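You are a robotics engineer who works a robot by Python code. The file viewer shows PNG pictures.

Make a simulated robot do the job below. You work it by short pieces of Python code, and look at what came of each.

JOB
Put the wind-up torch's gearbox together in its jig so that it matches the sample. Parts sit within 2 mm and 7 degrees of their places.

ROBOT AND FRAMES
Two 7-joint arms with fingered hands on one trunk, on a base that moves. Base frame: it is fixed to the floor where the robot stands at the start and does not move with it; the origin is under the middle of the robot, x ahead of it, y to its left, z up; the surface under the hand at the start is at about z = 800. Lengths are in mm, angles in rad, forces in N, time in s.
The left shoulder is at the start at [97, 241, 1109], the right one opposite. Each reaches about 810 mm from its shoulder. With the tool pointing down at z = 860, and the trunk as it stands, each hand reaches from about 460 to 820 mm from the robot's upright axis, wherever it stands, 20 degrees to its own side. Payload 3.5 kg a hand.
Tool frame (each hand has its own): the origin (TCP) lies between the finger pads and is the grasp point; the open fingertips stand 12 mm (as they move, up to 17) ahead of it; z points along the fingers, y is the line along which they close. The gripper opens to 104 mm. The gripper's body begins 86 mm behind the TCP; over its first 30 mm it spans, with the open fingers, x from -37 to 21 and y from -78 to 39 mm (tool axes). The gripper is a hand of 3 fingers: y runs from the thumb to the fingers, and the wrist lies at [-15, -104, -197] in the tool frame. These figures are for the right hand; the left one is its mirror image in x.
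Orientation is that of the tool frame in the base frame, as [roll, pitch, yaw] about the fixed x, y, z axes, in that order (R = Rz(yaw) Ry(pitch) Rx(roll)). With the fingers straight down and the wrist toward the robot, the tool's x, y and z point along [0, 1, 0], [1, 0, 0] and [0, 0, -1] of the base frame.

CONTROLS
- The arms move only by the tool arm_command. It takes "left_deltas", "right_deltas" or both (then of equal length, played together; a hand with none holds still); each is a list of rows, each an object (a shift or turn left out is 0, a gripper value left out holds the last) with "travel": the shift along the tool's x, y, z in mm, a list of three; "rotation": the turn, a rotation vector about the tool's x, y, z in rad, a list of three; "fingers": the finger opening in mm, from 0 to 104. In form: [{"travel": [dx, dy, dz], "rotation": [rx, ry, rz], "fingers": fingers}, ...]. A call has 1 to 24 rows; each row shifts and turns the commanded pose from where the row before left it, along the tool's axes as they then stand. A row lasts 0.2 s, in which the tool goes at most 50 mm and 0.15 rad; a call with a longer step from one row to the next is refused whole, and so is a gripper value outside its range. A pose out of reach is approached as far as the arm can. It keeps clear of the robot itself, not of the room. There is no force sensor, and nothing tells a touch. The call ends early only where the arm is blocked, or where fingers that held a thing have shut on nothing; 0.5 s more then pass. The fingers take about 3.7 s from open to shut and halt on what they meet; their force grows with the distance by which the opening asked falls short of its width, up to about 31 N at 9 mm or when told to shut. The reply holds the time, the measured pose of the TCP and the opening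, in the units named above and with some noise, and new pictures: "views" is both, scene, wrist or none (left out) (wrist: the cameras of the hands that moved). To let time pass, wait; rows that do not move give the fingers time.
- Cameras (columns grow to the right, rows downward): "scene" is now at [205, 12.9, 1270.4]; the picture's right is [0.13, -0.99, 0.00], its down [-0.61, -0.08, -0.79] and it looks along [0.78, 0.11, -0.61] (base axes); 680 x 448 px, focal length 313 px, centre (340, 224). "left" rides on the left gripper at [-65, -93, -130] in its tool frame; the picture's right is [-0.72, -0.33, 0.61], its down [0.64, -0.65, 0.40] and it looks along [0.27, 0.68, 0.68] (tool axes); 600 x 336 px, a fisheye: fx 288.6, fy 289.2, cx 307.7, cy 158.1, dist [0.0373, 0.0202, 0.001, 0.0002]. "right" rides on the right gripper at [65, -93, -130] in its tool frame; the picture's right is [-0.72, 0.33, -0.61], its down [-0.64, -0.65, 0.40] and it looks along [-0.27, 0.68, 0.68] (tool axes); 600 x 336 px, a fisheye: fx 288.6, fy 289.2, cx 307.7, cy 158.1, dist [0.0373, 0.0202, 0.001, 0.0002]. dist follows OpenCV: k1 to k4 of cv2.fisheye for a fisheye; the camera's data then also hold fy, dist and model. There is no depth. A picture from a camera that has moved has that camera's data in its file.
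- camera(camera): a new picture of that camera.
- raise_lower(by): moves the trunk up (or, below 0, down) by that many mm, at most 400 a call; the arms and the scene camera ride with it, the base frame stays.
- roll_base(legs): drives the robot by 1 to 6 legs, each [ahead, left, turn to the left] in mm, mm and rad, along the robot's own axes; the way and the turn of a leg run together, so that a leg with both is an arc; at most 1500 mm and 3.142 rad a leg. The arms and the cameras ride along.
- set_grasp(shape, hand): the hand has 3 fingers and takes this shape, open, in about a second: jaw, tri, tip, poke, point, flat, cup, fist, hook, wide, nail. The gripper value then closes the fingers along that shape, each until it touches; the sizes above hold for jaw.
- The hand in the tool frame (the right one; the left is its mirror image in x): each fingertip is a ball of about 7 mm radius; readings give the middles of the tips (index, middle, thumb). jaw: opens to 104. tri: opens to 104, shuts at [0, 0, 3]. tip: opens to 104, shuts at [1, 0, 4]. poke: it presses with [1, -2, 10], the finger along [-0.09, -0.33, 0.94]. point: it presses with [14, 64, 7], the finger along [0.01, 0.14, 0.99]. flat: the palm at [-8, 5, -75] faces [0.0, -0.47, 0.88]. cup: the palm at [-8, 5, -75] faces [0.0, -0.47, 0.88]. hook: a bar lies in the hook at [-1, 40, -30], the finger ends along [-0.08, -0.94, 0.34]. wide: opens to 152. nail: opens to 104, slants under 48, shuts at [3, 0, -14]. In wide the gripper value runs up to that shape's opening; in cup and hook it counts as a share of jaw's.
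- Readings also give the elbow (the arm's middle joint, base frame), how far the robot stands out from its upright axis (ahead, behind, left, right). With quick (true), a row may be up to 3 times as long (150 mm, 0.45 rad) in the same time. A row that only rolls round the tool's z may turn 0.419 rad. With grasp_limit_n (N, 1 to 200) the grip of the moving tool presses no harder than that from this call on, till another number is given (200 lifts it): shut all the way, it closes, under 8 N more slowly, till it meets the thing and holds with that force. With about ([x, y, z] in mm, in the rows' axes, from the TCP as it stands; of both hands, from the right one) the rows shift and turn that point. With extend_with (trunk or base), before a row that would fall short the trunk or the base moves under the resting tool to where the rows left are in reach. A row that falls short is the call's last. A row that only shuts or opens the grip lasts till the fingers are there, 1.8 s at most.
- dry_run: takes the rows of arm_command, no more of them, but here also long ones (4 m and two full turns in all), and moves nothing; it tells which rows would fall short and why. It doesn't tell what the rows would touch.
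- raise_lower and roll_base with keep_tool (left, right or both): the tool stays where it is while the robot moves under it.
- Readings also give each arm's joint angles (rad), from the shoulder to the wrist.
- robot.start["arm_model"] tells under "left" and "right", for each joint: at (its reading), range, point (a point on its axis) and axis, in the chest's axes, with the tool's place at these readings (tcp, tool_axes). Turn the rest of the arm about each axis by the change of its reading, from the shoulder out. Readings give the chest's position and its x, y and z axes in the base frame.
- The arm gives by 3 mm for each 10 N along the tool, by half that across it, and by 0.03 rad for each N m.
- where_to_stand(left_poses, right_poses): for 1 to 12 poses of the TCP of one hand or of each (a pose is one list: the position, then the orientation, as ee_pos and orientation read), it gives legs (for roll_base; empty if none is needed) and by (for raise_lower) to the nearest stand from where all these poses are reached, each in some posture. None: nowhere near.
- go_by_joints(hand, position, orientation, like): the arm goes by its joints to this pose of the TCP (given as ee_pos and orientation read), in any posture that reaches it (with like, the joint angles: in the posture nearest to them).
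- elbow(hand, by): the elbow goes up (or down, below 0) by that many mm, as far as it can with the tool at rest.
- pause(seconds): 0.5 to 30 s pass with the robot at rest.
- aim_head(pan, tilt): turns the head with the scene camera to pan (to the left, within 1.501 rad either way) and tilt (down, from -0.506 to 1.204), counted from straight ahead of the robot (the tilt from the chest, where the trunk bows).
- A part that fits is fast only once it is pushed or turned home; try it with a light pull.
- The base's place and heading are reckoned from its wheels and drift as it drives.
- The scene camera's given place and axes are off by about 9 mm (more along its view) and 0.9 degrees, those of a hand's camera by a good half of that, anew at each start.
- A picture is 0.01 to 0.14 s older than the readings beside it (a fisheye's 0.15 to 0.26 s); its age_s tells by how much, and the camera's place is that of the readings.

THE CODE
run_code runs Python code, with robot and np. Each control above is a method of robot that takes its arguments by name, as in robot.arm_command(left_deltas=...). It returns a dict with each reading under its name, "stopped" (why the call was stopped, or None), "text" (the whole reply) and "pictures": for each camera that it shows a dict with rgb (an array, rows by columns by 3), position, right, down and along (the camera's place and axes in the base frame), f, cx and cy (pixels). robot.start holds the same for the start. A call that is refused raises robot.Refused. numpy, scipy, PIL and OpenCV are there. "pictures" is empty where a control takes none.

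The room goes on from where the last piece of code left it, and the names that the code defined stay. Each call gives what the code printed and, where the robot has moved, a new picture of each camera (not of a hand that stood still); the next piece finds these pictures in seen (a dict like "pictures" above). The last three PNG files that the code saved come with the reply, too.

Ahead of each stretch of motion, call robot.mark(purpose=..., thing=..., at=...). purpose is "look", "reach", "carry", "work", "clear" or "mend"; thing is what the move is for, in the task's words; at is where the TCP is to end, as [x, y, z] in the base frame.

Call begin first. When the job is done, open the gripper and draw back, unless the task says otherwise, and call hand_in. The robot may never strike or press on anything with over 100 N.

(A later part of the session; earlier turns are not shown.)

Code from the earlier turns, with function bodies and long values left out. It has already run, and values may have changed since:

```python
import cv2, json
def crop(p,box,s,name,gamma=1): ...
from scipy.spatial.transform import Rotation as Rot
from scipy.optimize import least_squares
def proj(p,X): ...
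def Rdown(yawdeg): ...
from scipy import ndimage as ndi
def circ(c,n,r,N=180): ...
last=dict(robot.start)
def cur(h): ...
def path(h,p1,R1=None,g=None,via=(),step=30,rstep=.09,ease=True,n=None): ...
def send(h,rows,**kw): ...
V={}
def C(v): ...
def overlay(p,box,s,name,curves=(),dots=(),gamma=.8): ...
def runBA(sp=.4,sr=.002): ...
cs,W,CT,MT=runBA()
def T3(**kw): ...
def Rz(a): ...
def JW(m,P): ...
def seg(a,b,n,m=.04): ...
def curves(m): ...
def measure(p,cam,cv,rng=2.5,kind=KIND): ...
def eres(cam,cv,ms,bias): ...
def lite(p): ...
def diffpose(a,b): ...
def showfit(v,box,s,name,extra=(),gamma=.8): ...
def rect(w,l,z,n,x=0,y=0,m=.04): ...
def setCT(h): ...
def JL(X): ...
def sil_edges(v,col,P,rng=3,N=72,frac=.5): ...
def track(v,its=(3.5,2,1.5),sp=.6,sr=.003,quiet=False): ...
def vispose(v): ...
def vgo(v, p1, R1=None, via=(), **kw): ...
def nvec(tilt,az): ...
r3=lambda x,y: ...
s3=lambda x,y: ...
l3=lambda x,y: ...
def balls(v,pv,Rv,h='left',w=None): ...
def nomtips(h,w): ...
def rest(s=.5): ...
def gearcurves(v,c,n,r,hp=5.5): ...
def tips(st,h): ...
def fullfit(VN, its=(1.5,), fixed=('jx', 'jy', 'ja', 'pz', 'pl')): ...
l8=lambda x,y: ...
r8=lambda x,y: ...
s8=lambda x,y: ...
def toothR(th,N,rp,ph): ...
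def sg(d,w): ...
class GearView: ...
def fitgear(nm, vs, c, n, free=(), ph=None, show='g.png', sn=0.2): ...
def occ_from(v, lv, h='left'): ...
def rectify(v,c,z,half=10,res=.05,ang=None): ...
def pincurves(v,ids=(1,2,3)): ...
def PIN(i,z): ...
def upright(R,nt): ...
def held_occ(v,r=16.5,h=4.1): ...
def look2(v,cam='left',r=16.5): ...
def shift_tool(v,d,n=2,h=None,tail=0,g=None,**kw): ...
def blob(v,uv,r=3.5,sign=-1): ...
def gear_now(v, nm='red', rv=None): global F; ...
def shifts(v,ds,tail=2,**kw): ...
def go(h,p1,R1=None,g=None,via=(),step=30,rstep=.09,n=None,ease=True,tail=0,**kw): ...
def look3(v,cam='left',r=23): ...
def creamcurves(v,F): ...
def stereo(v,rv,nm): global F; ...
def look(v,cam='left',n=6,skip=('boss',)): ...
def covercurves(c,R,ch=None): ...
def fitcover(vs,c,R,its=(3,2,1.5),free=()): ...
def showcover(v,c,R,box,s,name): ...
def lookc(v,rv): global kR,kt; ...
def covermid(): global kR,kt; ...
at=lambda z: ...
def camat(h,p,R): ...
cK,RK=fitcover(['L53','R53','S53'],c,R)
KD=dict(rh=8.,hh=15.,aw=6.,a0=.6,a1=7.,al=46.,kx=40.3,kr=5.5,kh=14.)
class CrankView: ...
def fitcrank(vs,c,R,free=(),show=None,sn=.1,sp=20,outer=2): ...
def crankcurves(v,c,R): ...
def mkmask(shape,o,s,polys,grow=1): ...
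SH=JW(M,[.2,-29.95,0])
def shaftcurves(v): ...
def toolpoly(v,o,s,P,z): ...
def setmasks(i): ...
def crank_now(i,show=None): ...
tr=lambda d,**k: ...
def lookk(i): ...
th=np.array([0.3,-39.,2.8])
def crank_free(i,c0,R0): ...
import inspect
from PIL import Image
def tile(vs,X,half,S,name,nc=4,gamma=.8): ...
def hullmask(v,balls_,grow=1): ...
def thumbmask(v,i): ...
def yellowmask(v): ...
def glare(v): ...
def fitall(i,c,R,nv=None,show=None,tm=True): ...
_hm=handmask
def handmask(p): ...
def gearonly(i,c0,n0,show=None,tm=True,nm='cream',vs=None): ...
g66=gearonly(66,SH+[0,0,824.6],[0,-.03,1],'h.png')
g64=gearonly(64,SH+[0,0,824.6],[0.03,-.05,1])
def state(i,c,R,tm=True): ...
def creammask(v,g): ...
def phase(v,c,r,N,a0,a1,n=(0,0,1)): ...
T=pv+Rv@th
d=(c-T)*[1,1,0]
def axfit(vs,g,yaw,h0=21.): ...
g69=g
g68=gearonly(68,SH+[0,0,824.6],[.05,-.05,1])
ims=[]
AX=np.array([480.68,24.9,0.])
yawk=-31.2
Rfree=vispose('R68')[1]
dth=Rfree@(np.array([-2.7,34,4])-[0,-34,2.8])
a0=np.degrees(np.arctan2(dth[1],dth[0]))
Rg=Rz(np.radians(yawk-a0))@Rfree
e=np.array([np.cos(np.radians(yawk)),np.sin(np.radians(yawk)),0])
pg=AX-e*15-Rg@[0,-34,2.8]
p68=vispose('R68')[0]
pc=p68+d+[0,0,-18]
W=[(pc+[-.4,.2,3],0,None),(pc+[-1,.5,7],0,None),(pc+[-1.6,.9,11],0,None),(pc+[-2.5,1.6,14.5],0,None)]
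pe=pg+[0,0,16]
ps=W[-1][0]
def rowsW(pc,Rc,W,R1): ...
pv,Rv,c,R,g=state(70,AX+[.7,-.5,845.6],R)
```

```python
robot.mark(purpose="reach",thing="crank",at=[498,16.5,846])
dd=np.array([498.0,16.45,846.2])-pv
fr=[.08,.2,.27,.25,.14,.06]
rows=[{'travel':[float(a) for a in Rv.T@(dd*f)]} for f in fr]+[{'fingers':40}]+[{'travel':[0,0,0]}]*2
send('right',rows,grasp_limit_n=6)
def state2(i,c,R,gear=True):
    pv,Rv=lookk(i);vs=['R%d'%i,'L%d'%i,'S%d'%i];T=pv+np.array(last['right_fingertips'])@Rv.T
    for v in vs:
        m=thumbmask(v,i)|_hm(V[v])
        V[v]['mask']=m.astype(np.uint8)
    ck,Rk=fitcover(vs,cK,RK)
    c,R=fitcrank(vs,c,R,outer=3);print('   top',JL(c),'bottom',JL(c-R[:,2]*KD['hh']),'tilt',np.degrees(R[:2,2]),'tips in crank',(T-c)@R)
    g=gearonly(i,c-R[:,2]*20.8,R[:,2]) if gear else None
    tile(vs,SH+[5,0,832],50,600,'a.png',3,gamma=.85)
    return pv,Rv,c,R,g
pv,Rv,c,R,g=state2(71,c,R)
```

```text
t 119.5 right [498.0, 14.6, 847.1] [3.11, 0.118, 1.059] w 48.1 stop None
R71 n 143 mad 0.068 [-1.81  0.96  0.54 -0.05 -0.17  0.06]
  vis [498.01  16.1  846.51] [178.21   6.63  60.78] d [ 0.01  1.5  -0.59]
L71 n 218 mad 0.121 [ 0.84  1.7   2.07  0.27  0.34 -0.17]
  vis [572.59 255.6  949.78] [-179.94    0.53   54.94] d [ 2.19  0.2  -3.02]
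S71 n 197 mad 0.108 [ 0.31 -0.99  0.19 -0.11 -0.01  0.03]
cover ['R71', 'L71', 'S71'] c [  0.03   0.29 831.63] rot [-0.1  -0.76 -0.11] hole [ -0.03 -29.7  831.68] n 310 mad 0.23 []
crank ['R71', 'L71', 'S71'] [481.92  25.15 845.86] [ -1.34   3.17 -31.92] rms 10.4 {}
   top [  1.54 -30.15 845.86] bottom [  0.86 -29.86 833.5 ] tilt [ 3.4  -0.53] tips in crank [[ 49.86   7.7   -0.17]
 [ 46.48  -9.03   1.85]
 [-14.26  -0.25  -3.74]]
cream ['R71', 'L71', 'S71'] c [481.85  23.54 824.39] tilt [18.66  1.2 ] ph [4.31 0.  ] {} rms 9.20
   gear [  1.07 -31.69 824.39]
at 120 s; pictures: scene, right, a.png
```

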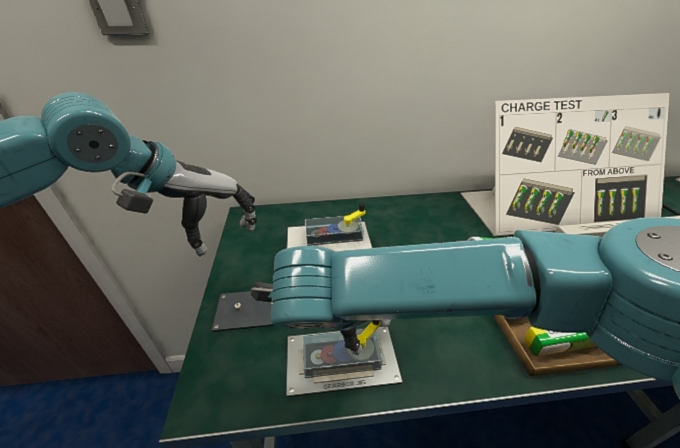

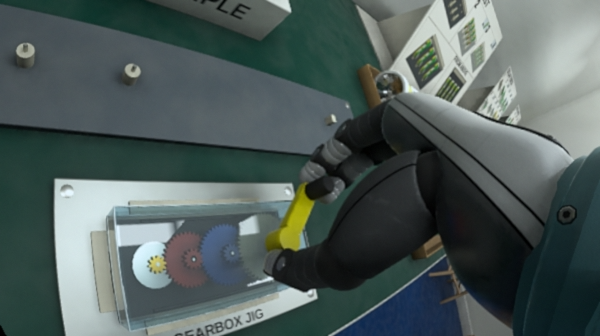

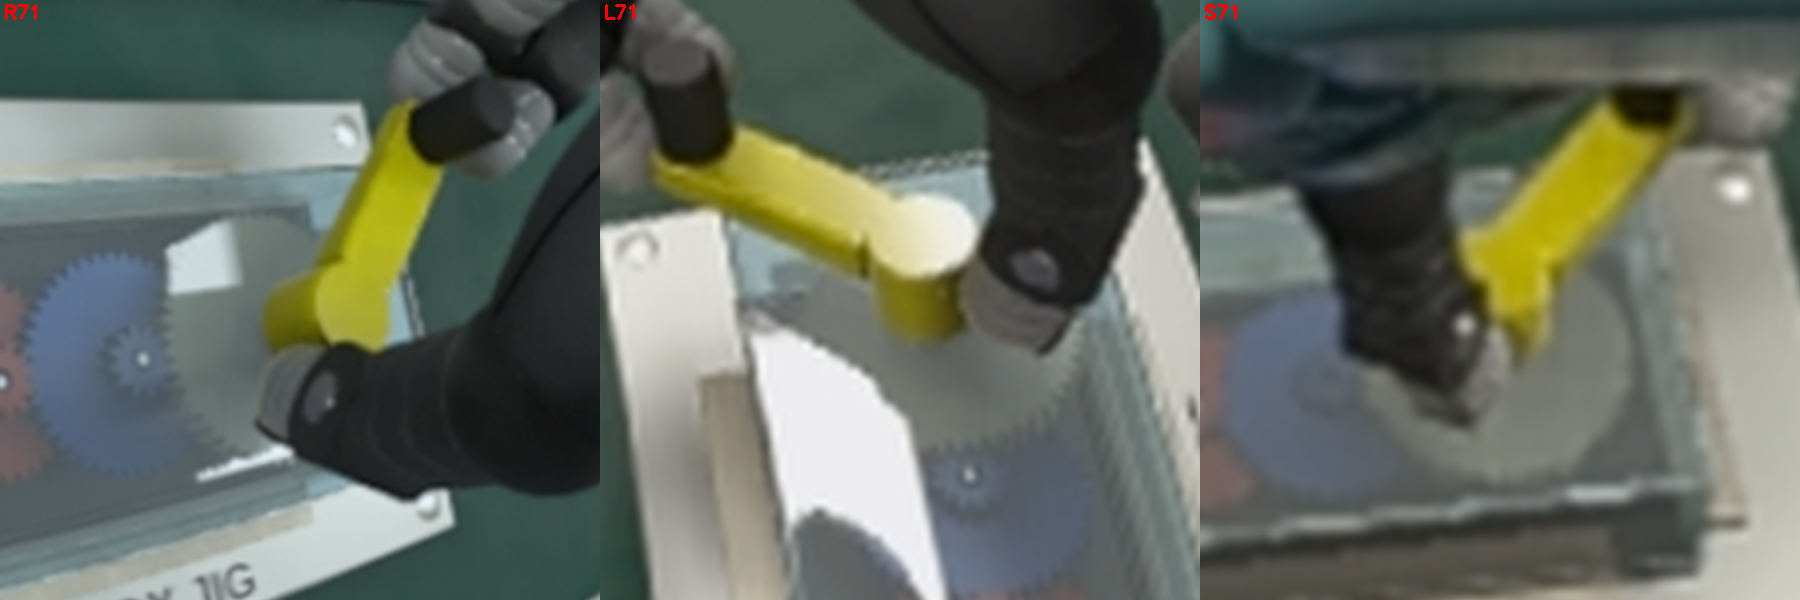

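```python
robot.mark(purpose="work",thing="crank",at=[498,16.1,849.5])
shifts('R71',[[0,0,.8],[0,0,1.2],[0,0,1.0]],tail=4)
c71,R71=c,R
pv,Rv,c,R,g=state2(72,c+[0,0,2.5],R,gear=False)
tile(['L71','L72','R71','R72'],SH+[-2,8,828],36,750,'b.png',2,gamma=.85)
```

```text
t 121.0 right [498.5, 16.4, 850.6] [3.108, 0.118, 1.059] w 48.0 stop None
R72 n 148 mad 0.063 [-1.18  1.26  1.33 -0.09 -0.22  0.07]
  vis [498.03  16.9  849.21] [178.22   6.67  60.78] d [-0.47  0.5  -1.39]
L72 n 219 mad 0.126 [ 0.84  1.75  2.12  0.27  0.33 -0.17]
  vis [572.63 255.55 949.74] [-179.94    0.53   54.94] d [ 2.23  0.25 -3.06]
S72 n 180 mad 0.090 [-0.03 -0.56 -0.07 -0.05  0.01 -0.01]
cover ['R72', 'L72', 'S72'] c [  0.4    0.79 831.85] rot [-0.34 -0.79 -0.12] hole [  0.34 -29.2  832.03] n 318 mad 0.23 []
crank ['R72', 'L72', 'S72'] [482.01  25.98 848.54] [ -1.54   2.78 -31.57] rms 11.9 {}
   top [  1.83 -29.37 848.54] bottom [  1.17 -29.17 836.18] tilt [ 3.18 -0.14] tips in crank [[ 49.86   7.36  -0.48]
 [ 46.39  -9.36   1.51]
 [-14.33  -0.22  -3.63]]
at 121 s; pictures: scene, a.png, b.png
```

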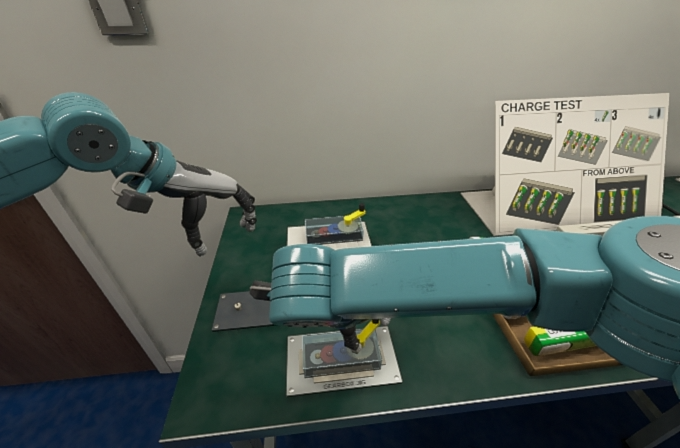

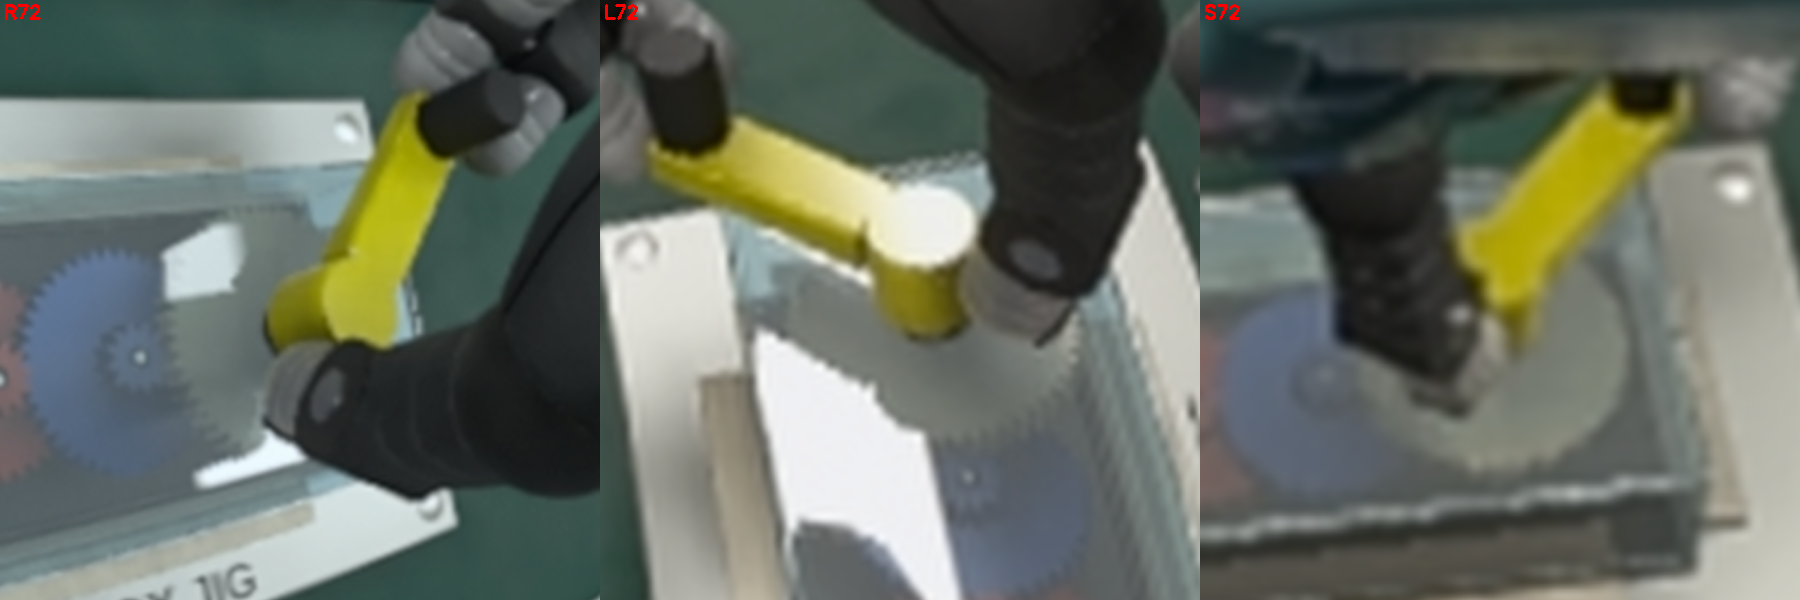

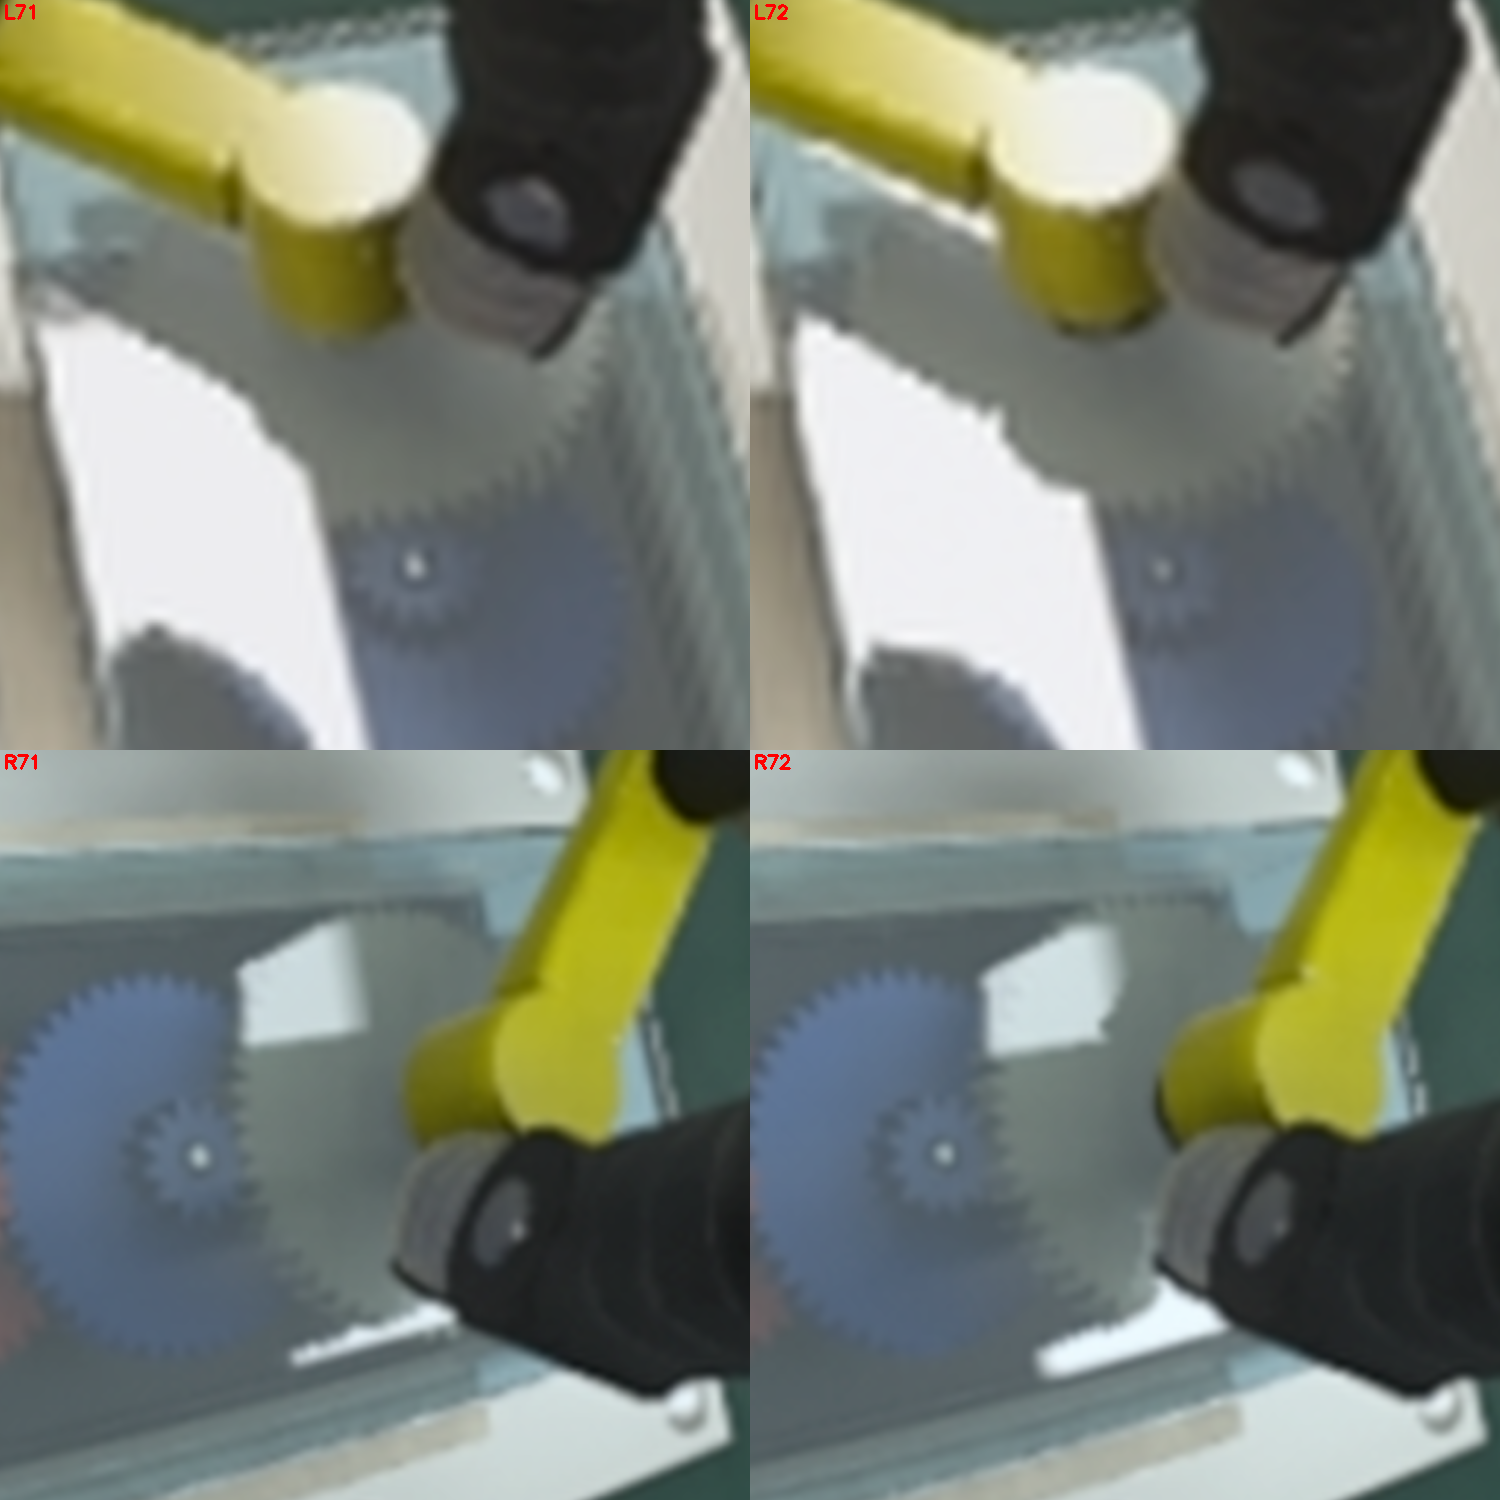

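```python
Q=Rz(np.radians(-8.4));piv=c-R[:,2]*21;tgt=np.array([480.7,24.95,824.45])
print(piv)
p1=tgt+Q@(pv-piv);R1=Q@Rv;print(p1)
W=[]
for sz,s_ in((.25,0),(.6,.06),(.85,.2),(1,.4),(1,.62),(1,.82),(1,.95),(1,1)):
    W.append((piv+(tgt-piv)*sz+Rz(np.radians(-8.4*s_))@(pv-piv),s_,None))
robot.mark(purpose="work",thing="crank",at=[float(a) for a in p1])
send('right',rowsW(pv,Rv,W,R1)+[{'travel':[0,0,0]}]*3)
pv,Rv,c,R,g=state2(73,tgt+Q@R[:,2]*21,Q@R,gear=False)
tile(['L71','L73','R71','R73'],SH+[-2,8,828],36,750,'b.png',2,gamma=.85)
for v,z in(('L68',824.6),('L69',824),('L70',824.6),('L71',824.6),('L73',824.6)): print(v,phase(v,AX+[0,0,z],21,52,110,175,n=(0.055,-.03,1) if v!='L69' else (0,0,1)))
```

```text
[480.85  26.03 827.57]
[496.36  13.4  846.09]
t 123.3 right [496.7, 11.0, 847.4] [3.113, 0.114, 0.917] w 46.7 stop None
R73 n 138 mad 0.064 [-1.61  2.12  2.6  -0.04 -0.04  0.13]
  vis [496.17  12.94 845.73] [178.31   6.42  52.5 ] d [-0.53  1.94 -1.67]
L73 n 210 mad 0.128 [ 0.8   1.78  2.09  0.27  0.33 -0.17]
  vis [572.53 255.69 949.77] [-179.95    0.53   54.95] d [ 2.23  0.29 -3.03]
S73 n 177 mad 0.094 [ 0.06 -0.15 -0.27 -0.    0.01  0.01]
cover ['R73', 'L73', 'S73'] c [  0.16   0.   831.45] rot [-0.04 -0.96 -0.13] hole [  0.1  -29.99 831.47] n 283 mad 0.22 []
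crank ['R73', 'L73', 'S73'] [482.39  23.96 845.55] [  0.51   4.4  -40.92] rms 14.6 {}
   top [  1.7  -31.42 845.55] bottom [  1.25 -30.57 833.21] tilt [ 2.99 -3.27] tips in crank [[ 48.99   7.99   0.06]
 [ 45.    -9.83   2.87]
 [-14.95  -0.9   -4.52]]
L68 (np.float64(0.04), np.float64(1.18))
L69 (np.float64(-0.12), np.float64(2.31))
L70 (np.float64(-0.14), np.float64(1.47))
L71 (np.float64(-0.17), np.float64(1.1))
L73 (np.float64(-0.27), np.float64(0.95))
at 123 s; pictures: scene, right, a.png, b.png
```

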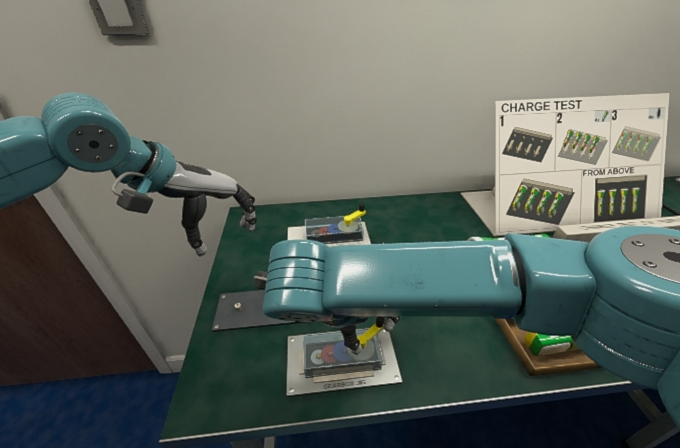

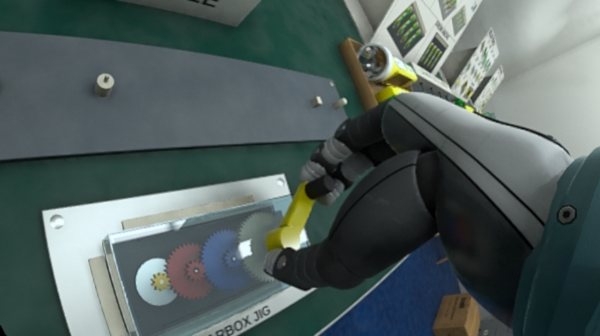

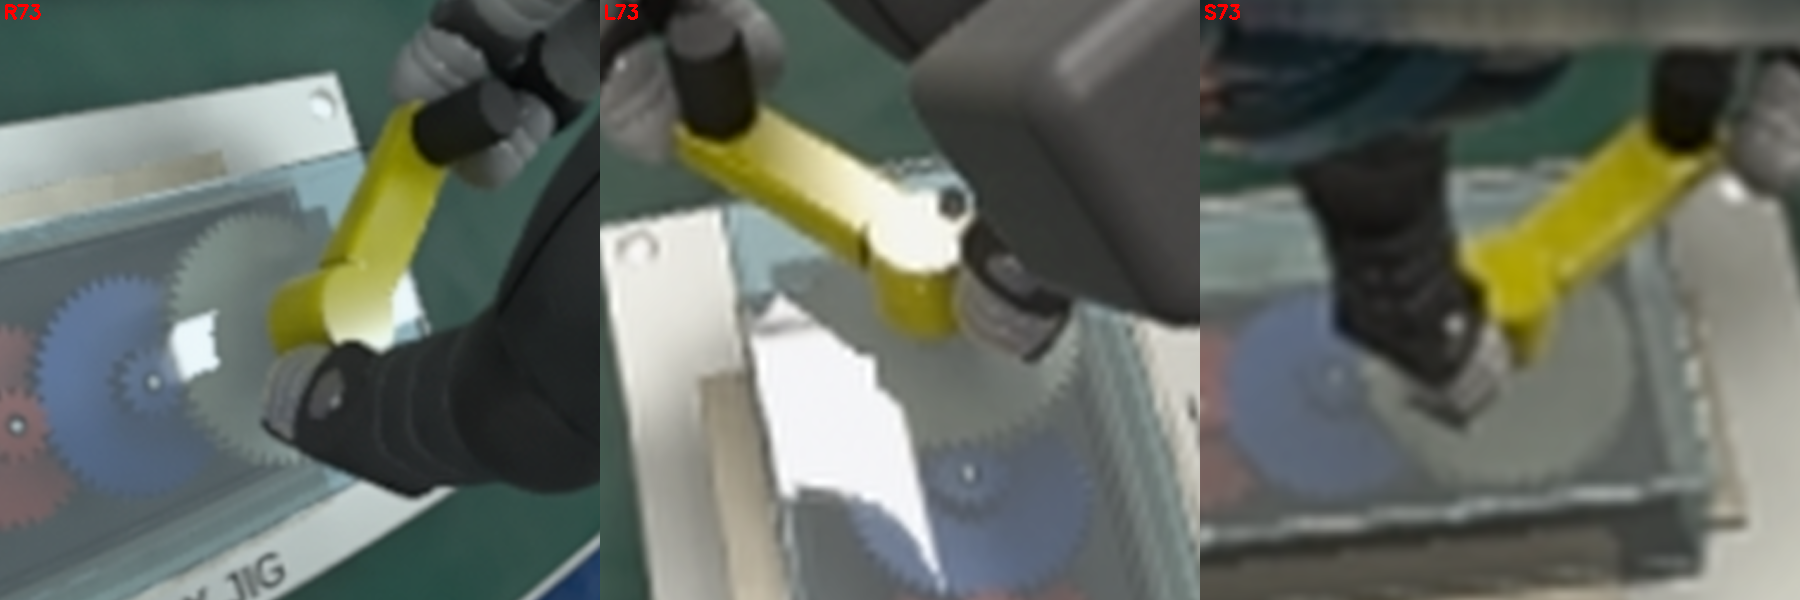

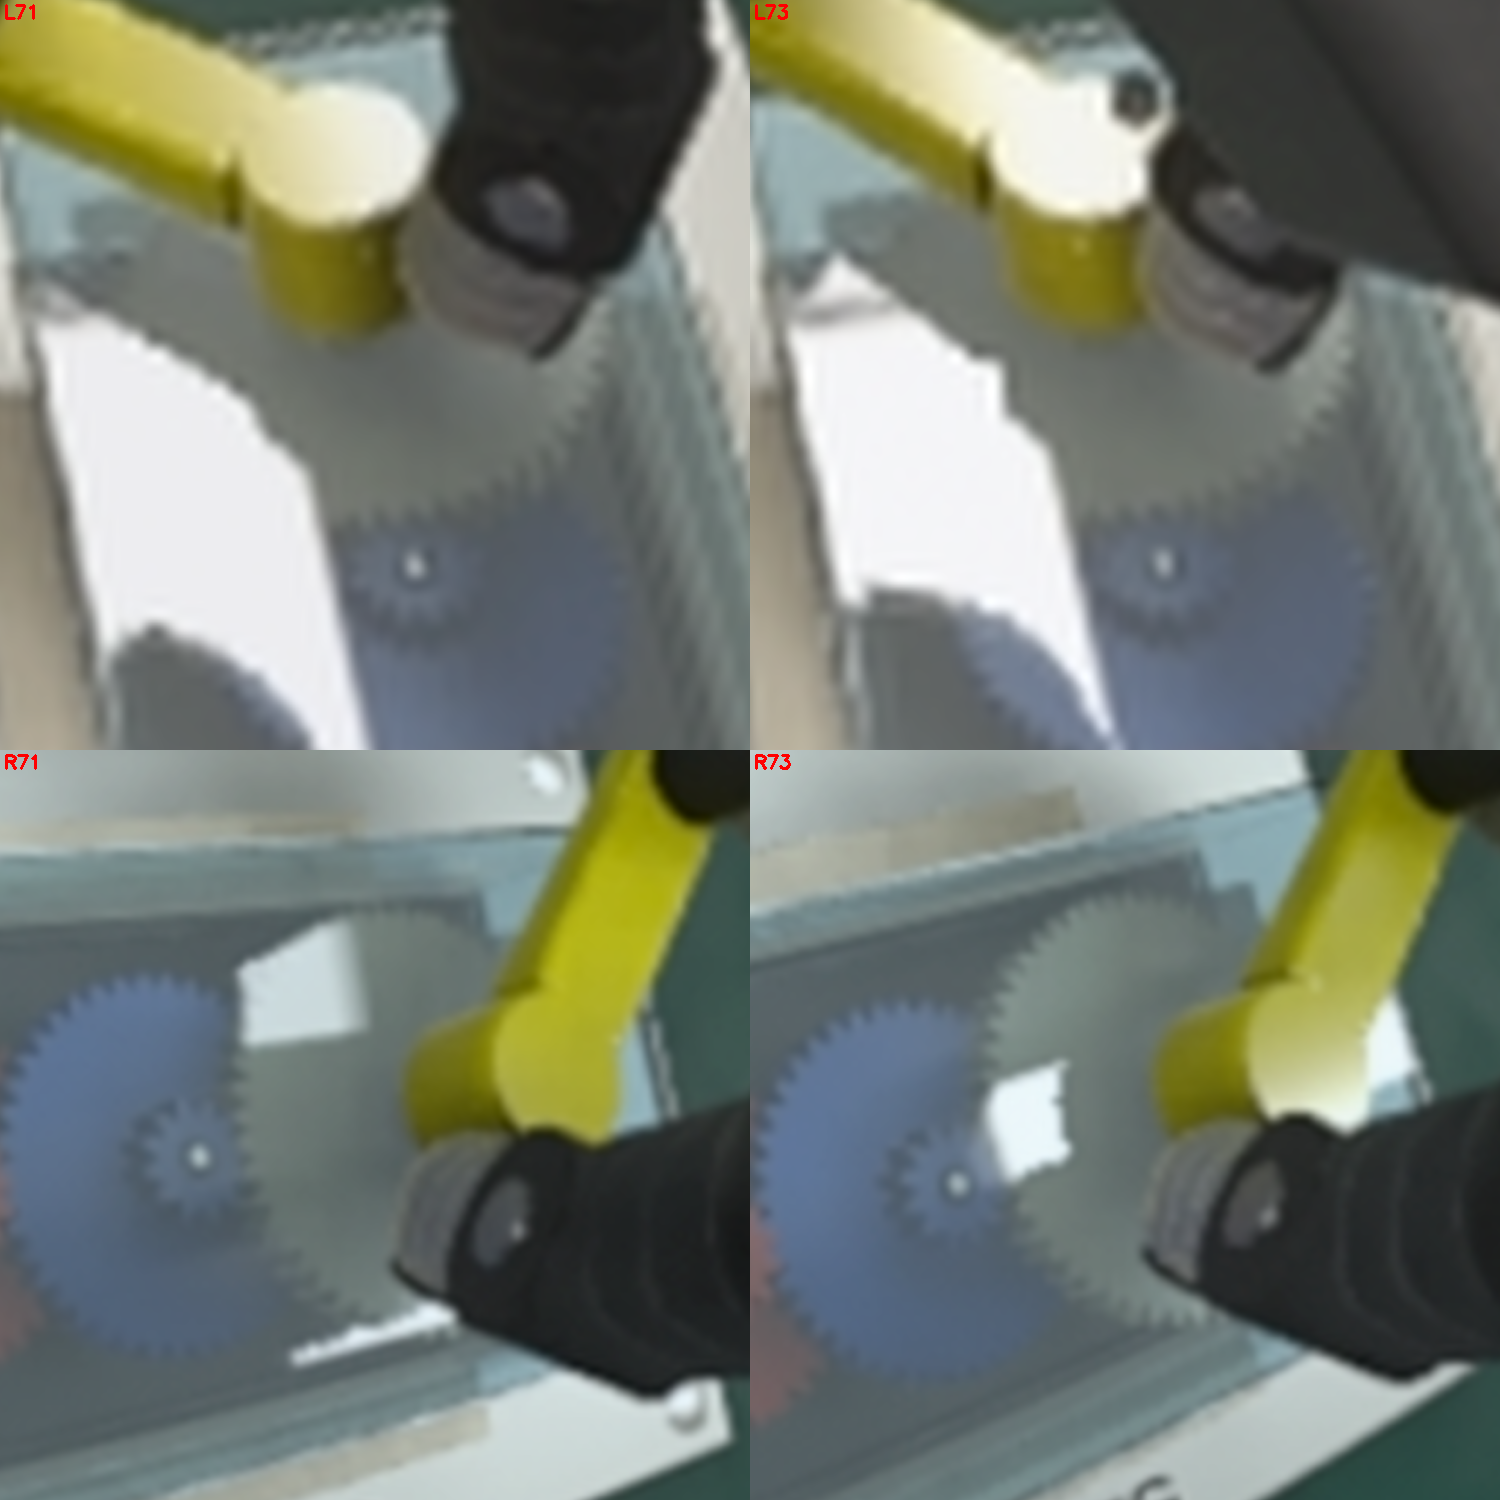

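```python
def unwrap(v,c0,n,rr=np.arange(18,24.01,.125)):
    t=np.radians(np.arange(-90,270,.25));Rt=Rot.from_rotvec(np.cross([0,0,1],n)).as_matrix()
    P=(rr[:,None,None]*np.c_[np.cos(t),np.sin(t),0*t][None]).reshape(-1,3)@Rt.T+c0;u=proj(cs[v],P)
    a=V[v]['rgb'].astype(float).mean(-1);I=ndi.map_coordinates(a,[u[:,1],u[:,0]],order=3).reshape(len(rr),-1)
    H=I-ndi.gaussian_filter1d(I,14,axis=1);Z=H*np.exp(1j*52*t);Z=ndi.gaussian_filter(Z.real,(3,36))+1j*ndi.gaussian_filter(Z.imag,(3,36))
    return I,H,Z,t
ims=[]
for v,c0,n in (('R66',g66['c'],g66['n']),('R68',g68['c'],g68['n']),('R69',g69['c'],g69['n']),('R70',[480.9,24.9,824.6],[.062,-.04,1]),('R71',[480.7,25.3,824.7],[.06,-.015,1]),('R72',[480.85,26.0,827.4],[.056,-.005,1]),('R73',[480.9,24.9,824.6],[.052,-.05,1])):
    I,H,Z,t=unwrap(v,np.array(c0),np.array(n));k=abs(Z[10:36]).argmax(0)+10;z=Z[k,np.arange(len(t))]
    print(v,' '.join('%d:%+.2f(%.1f,r%.1f)'%(a,np.angle(z[(a+90)*4])/2/np.pi,abs(z[(a+90)*4]),18+k[(a+90)*4]/8) for a in range(0,241,20)))
    ims+=[np.clip(128+H*9,0,255).repeat(2,0),np.zeros((4,H.shape[1]))]
I=np.concatenate(ims).astype(np.uint8);I=np.stack([I]*3,-1)
for a in np.arange(-13,39,4)*360/52: I[:,int((a+90)*4)]=[255,0,0]
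Image.fromarray(I).save('a.png')
```

```text
R66 0:-0.50(0.8,r19.4) 20:-0.06(2.3,r21.0) 40:+0.01(4.5,r21.0) 60:+0.03(6.1,r21.1) 80:+0.03(6.4,r21.0) 100:+0.06(4.8,r21.1) 120:+0.05(4.8,r21.2) 140:+0.05(3.6,r21.1) 160:+0.07(3.4,r21.1) 180:+0.09(2.8,r21.1) 200:+0.04(2.6,r21.2) 220:+0.41(2.6,r19.2) 240:-0.28(0.7,r20.4)
R68 0:-0.05(1.2,r21.2) 20:-0.06(2.2,r20.9) 40:-0.03(4.9,r21.1) 60:-0.00(6.0,r21.1) 80:+0.02(6.8,r21.2) 100:+0.01(6.2,r21.2) 120:-0.00(6.6,r21.2) 140:+0.01(6.4,r21.1) 160:+0.04(5.2,r21.1) 180:+0.07(4.0,r21.1) 200:+0.08(3.8,r21.1) 220:+0.04(4.4,r21.5) 240:+0.02(4.4,r21.5)
R69 0:-0.16(1.5,r21.2) 20:-0.11(2.5,r21.0) 40:-0.04(4.8,r21.1) 60:-0.01(6.3,r21.1) 80:+0.01(5.9,r21.1) 100:+0.03(1.9,r21.2) 120:-0.08(3.5,r21.2) 140:-0.08(4.1,r21.1) 160:-0.05(4.2,r21.1) 180:-0.01(3.4,r21.0) 200:+0.05(3.6,r21.2) 220:+0.11(3.9,r21.6) 240:-0.49(2.4,r22.4)
R70 0:-0.23(0.7,r21.6) 20:-0.20(0.5,r21.5) 40:-0.24(1.6,r21.9) 60:-0.11(1.9,r21.1) 80:-0.07(4.7,r21.0) 100:-0.10(4.7,r21.1) 120:-0.10(4.6,r21.0) 140:-0.09(3.8,r21.1) 160:-0.03(0.7,r21.0) 180:+0.45(2.2,r21.8) 200:-0.41(1.6,r22.1) 220:-0.26(0.5,r22.4) 240:-0.32(2.0,r19.2)
R71 0:-0.37(1.0,r21.2) 20:-0.25(1.3,r21.1) 40:-0.11(1.3,r21.2) 60:-0.12(1.8,r21.0) 80:-0.06(4.2,r20.9) 100:-0.04(3.8,r21.0) 120:-0.02(2.3,r21.1) 140:-0.07(2.1,r21.2) 160:+0.02(2.2,r21.1) 180:+0.05(2.5,r21.4) 200:+0.22(0.9,r19.8) 220:-0.37(0.1,r22.4) 240:-0.00(0.1,r19.9)
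R72 0:-0.32(0.8,r21.4) 20:-0.31(1.7,r21.1) 40:-0.26(1.9,r21.2) 60:-0.19(1.6,r21.1) 80:-0.22(3.0,r21.1) 100:-0.13(3.3,r21.0) 120:-0.09(2.6,r21.0) 140:-0.09(2.2,r21.0) 160:-0.07(2.0,r20.8) 180:-0.25(1.0,r19.2) 200:-0.42(0.8,r20.9) 220:+0.02(0.1,r20.6) 240:-0.13(0.3,r19.8)
R73 0:-0.47(1.3,r21.0) 20:-0.37(2.2,r20.8) 40:-0.24(3.4,r20.9) 60:-0.18(4.6,r21.1) 80:-0.14(3.5,r21.5) 100:+0.33(2.9,r19.2) 120:-0.31(2.7,r21.4) 140:-0.27(2.3,r21.4) 160:-0.26(3.1,r21.4) 180:-0.16(3.2,r21.4) 200:-0.01(0.6,r21.4) 220:-0.20(0.1,r21.6) 240:-0.11(0.3,r22.2)
at 123 s; pictures: a.png
```

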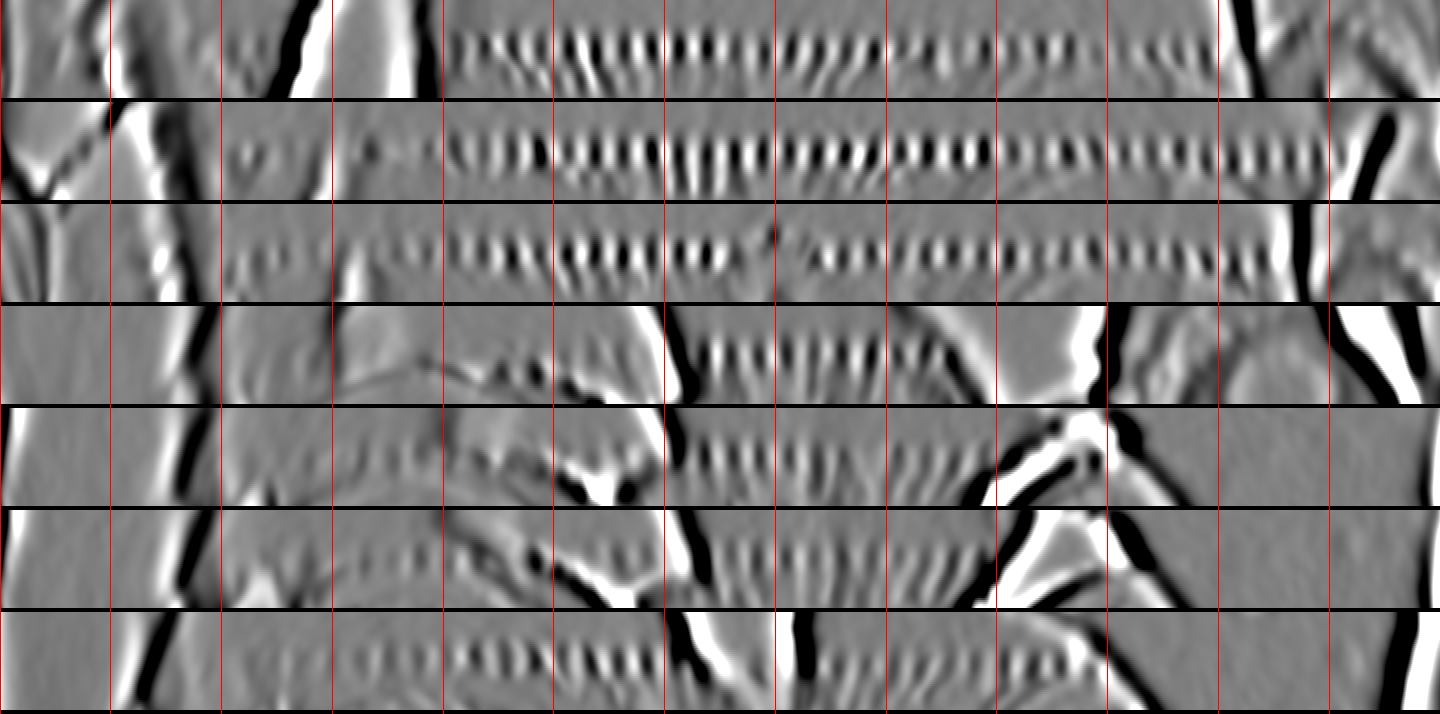

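```python
p0,R0=cur('right');pe=np.array([515,-115,965.])
rows=[{'fingers':66}]+path('right',pe,Rdown(75),None,[p0+[0,0,22],p0+[0,-3,50]],24,.09,True,None)
print(len(rows));print(robot.dry_run(right_deltas=rows)['text'][:300])
P=p0.copy();Rr=R0.copy()
for r in rows[1:]:
    P=P+Rr@r['travel'];Rr=Rr@Rot.from_rotvec(r.get('rotation',[0,0,0])).as_matrix();print(P-p0,np.degrees(Rot.from_matrix(Rr).as_euler('xyz'))[2])
```

```text
9
every row is in reach
right fingertips at the last pose, as now bent (base frame): [[546.0, -116.0, 961.0], [538.0, -132.0, 962.0], [483.0, -105.0, 962.0]]
[ 0.1  -0.88 12.16] 54.07102802187688
[ 1.18 -8.96 31.48] 56.710780885346836
[  3.69 -26.68  51.66] 60.082158806355025
[  7.04 -49.79  70.47] 63.81205759133761
[ 10.66 -74.41  87.23] 67.5326096359922
[ 14.03 -97.27 101.26] 70.87966649877802
[  16.73 -115.41  111.71] 73.49015483445842
[  18.3 -126.   117.6] 75.0
at 123 s; pictures: scene
```

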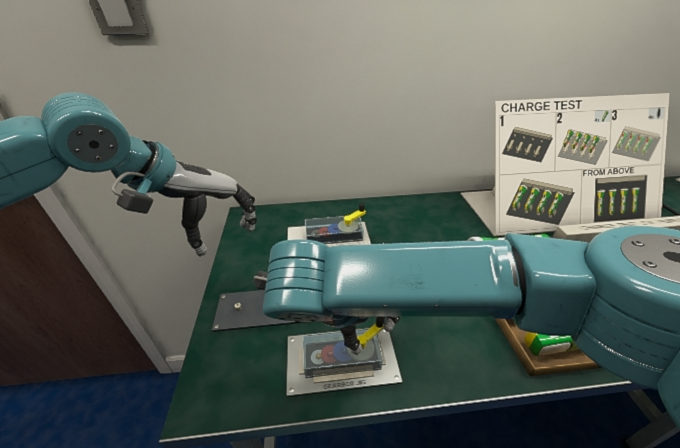

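```python
robot.mark(purpose="clear",thing="crank",at=[515,-115,965])
send('right',rows+[{'travel':[0,0,0]}]*2)
pv,Rv=lookk(74);vs=['R74','L74','S74']
ck,Rk=fitcover(vs,cK,RK)
c,R=fitcrank(vs,c,R,outer=3);print('   top',JL(c),'bottom',JL(c-R[:,2]*KD['hh']),'tilt',np.degrees(R[:2,2]))
g=gearonly(74,AX+[0,0,824.6],R[:,2],tm=False)
axfit(vs,g,-40)
tile(vs,cK*[1,1,0]+[0,0,825],80,600,'a.png',3,gamma=.9)
crop(V['S74'],(230,170,470,420),4.5,'b.png')
```

```text
t 126.5 right [515.4, -114.1, 965.3] [-3.139, 0.001, 1.307] w 66.8 stop None
R74 n 193 mad 0.059 [ 1.21  1.16  0.   -0.02 -0.22  0.07]
  vis [ 514.19 -113.41  965.81] [-179.74   -0.04   74.92] d [-1.21  0.69  0.51]
L74 n 216 mad 0.120 [ 0.97  1.24  2.01  0.29  0.33 -0.16]
  vis [572.55 255.41 949.83] [-179.95    0.55   54.94] d [ 2.15 -0.19 -2.87]
S74 n 292 mad 0.086 [-0.06 -0.2  -0.25 -0.01  0.02 -0.01]
cover ['R74', 'L74', 'S74'] c [ -0.58   0.85 831.75] rot [-0.37 -1.55 -0.3 ] hole [ -0.74 -29.14 831.95] n 303 mad 0.21 []
crank ['R74', 'L74', 'S74'] [481.12  24.73 845.51] [ -1.22   3.95 -39.17] rms 8.7 {}
   top [  0.66 -30.36 845.51] bottom [ -0.07 -29.83 833.16] tilt [ 3.83 -1.55]
cream ['R74', 'L74', 'S74'] c [479.92  25.37 824.74] tilt [ 3.7  -2.42] ph [5.26 0.  ] {} rms 5.07
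   gear [ -0.35 -29.44 824.74]
['R74', 'L74', 'S74'] h 20.64 yaw,roll,pitch [-39.18  -1.01  -0.75] rms 8.9
at 127 s; pictures: scene, right, a.png, b.png
```

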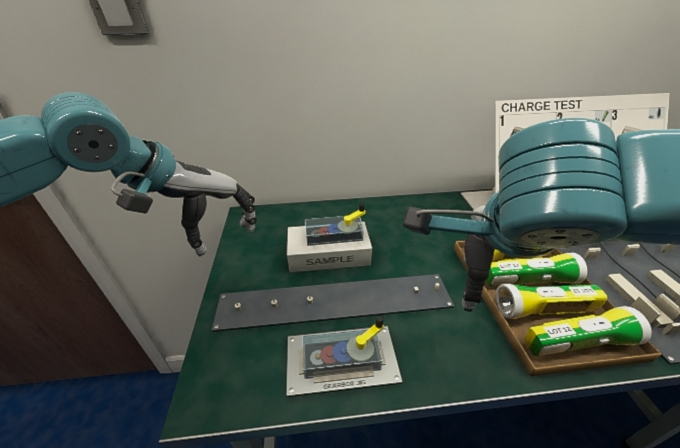

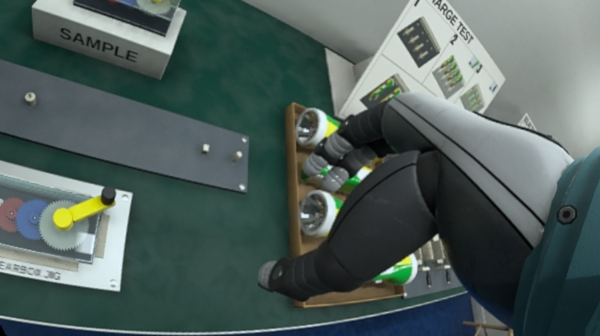

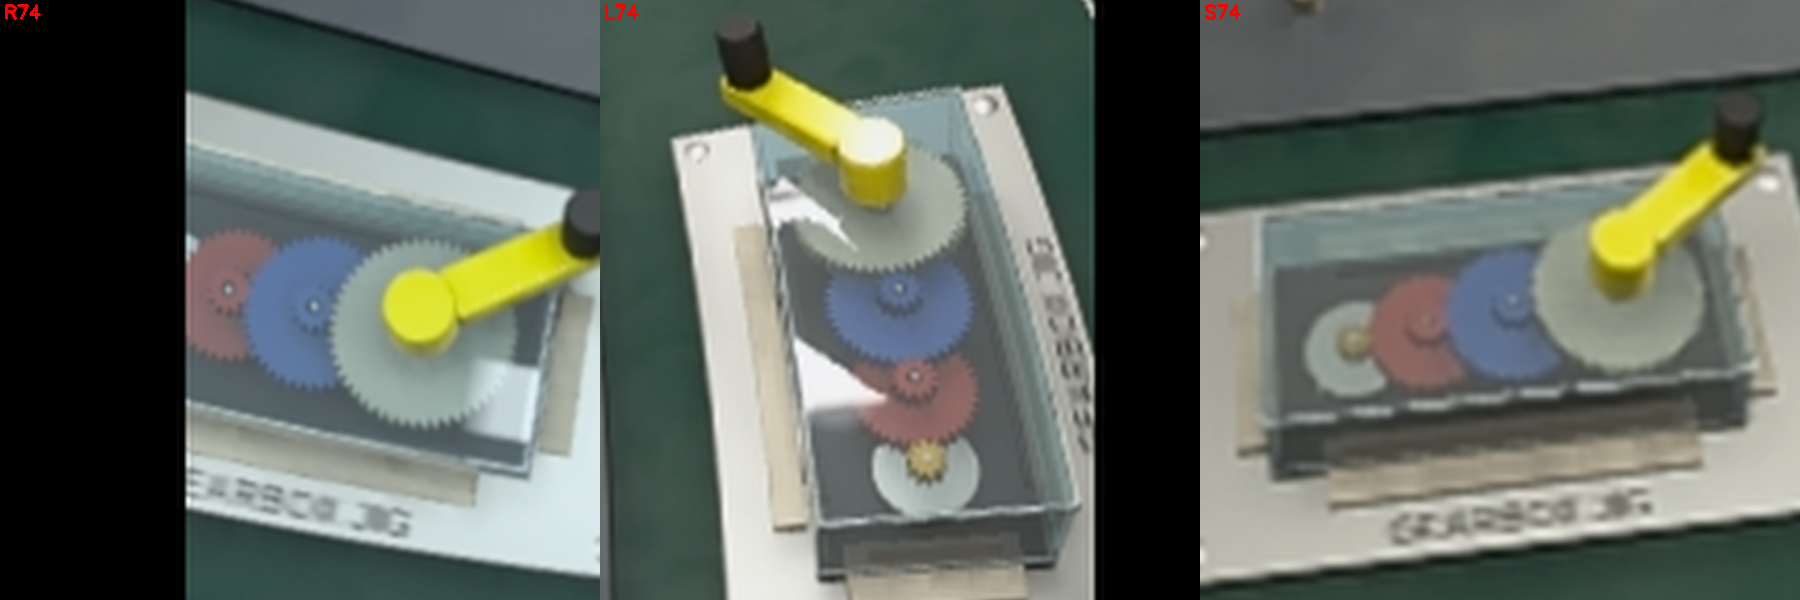

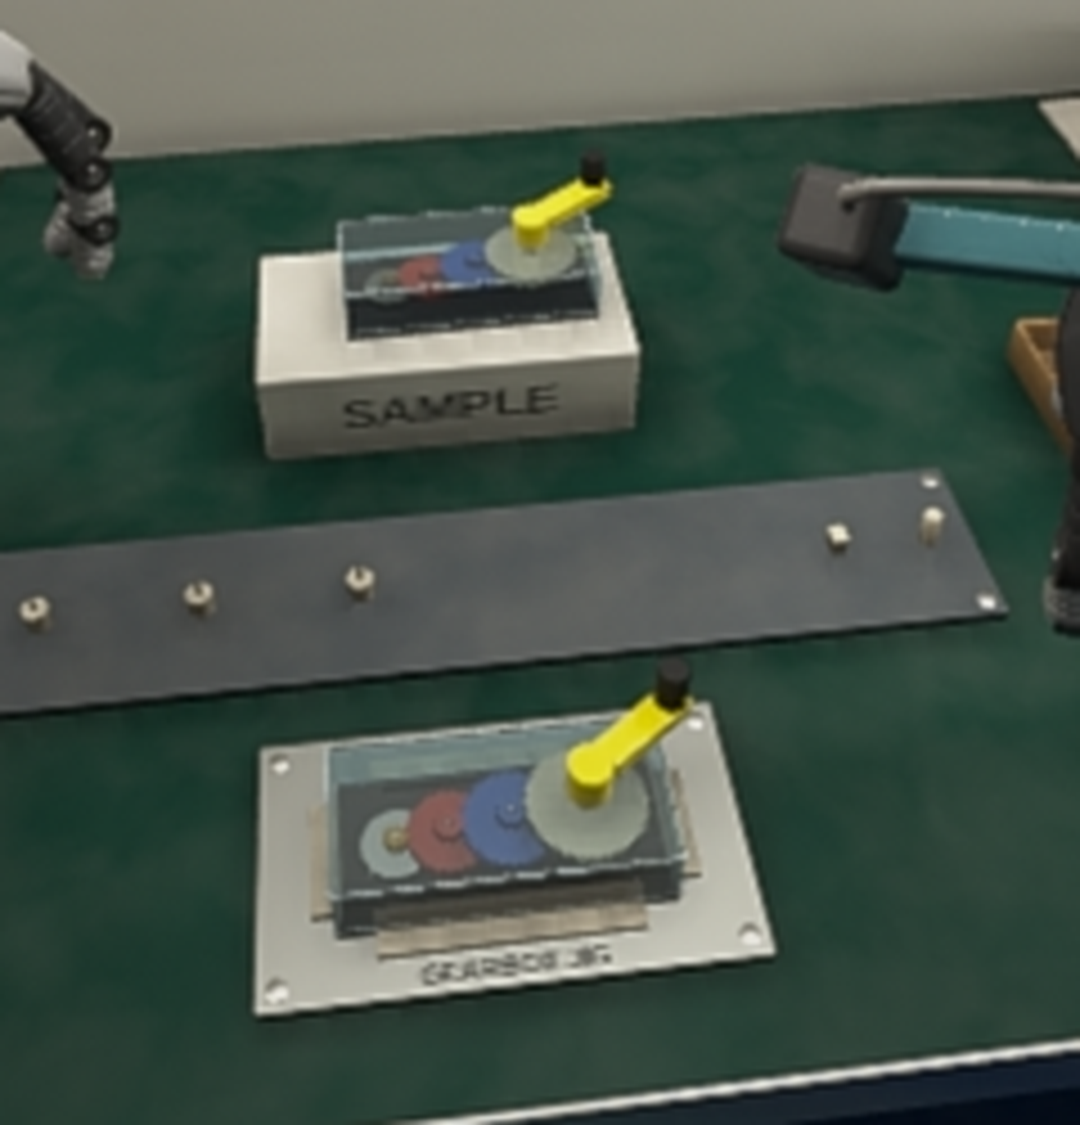

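```python
for vs_ in (['L53','S53'],['L54','S54'],['L57','S57'],['L64','S64'],['L68','S68'],['L69','S69'],['L70','S70'],['L74','S74']): fitcover(vs_,cK,RK)
off=np.array([-.75,.5,0])
tile(['L53','L74','S53','S74'],lambda v:cK*[1,1,0]+[0,0,818]+(off if v.endswith('74') else 0)+([-6,25,0] if v[0]=='L' else np.zeros(3)),68,850,'a.png',2,gamma=.8)
for nm,i,z in(('red',1,815.5),('blue',2,820.1)):
    vs=['R74','L74','S74']
    for v in vs:
        m=glare(v)|creammask(v,g)
        if nm=='red':
            P=np.r_[circ(PIN(2,820.1)+off,[0,0,1],18),circ(PIN(2,816)+off,[0,0,1],18)];m=m|mkmask(V[v]['rgb'].shape[:2],(0,0),1,[cv2.convexHull((proj(cs[v],P)+.5).astype(np.float32))[:,0]],1)
        V[v]['xmask']=m.astype(np.uint8)
    Fq=fitgear(nm,vs,PIN(i,z)+off,[0,0,1],show=None,sn=.1);print(JL(Fq['c']))
    for v in vs: V[v]['xmask']=None
```

```text
cover ['L53', 'S53'] c [  0.02   0.32 831.34] rot [-0.23 -0.65  0.33] hole [  0.19 -29.67 831.46] n 295 mad 0.20 []
cover ['L54', 'S54'] c [  0.01   0.28 831.32] rot [-0.24 -0.85  0.44] hole [  0.24 -29.71 831.44] n 299 mad 0.19 []
cover ['L57', 'S57'] c [  0.01   0.31 831.3 ] rot [-0.22 -0.77  0.43] hole [  0.23 -29.68 831.42] n 291 mad 0.20 []
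cover ['L64', 'S64'] c [ -0.43   0.08 831.77] rot [-0.72 -1.03 -0.2 ] hole [ -0.54 -29.9  832.14] n 230 mad 0.21 []
cover ['L68', 'S68'] c [  0.19  -0.13 831.27] rot [-0.44 -0.17 -0.24] hole [  0.06 -30.11 831.5 ] n 240 mad 0.22 []
cover ['L69', 'S69'] c [  0.15  -0.06 830.8 ] rot [ 0.33  0.27 -0.39] hole [ -0.06 -30.05 830.63] n 247 mad 0.26 []
cover ['L70', 'S70'] c [  0.3   -0.16 831.3 ] rot [-0.45 -0.47 -0.24] hole [  0.18 -30.15 831.53] n 244 mad 0.20 []
cover ['L74', 'S74'] c [ -0.61   0.96 831.74] rot [-0.29 -1.31 -0.32] hole [ -0.78 -29.03 831.89] n 231 mad 0.19 []
red ['R74', 'L74', 'S74'] c [468.38  71.47 815.73] tilt [0.63 0.64] ph [ 6.09 18.75] {} rms 5.71
[ -0.19  18.08 815.73]
blue ['R74', 'L74', 'S74'] c [473.26  50.55 820.37] tilt [-0.2   0.49] ph [ 3.93 18.15] {} rms 4.13
[ -0.61  -3.4  820.37]
at 127 s; pictures: a.png
```

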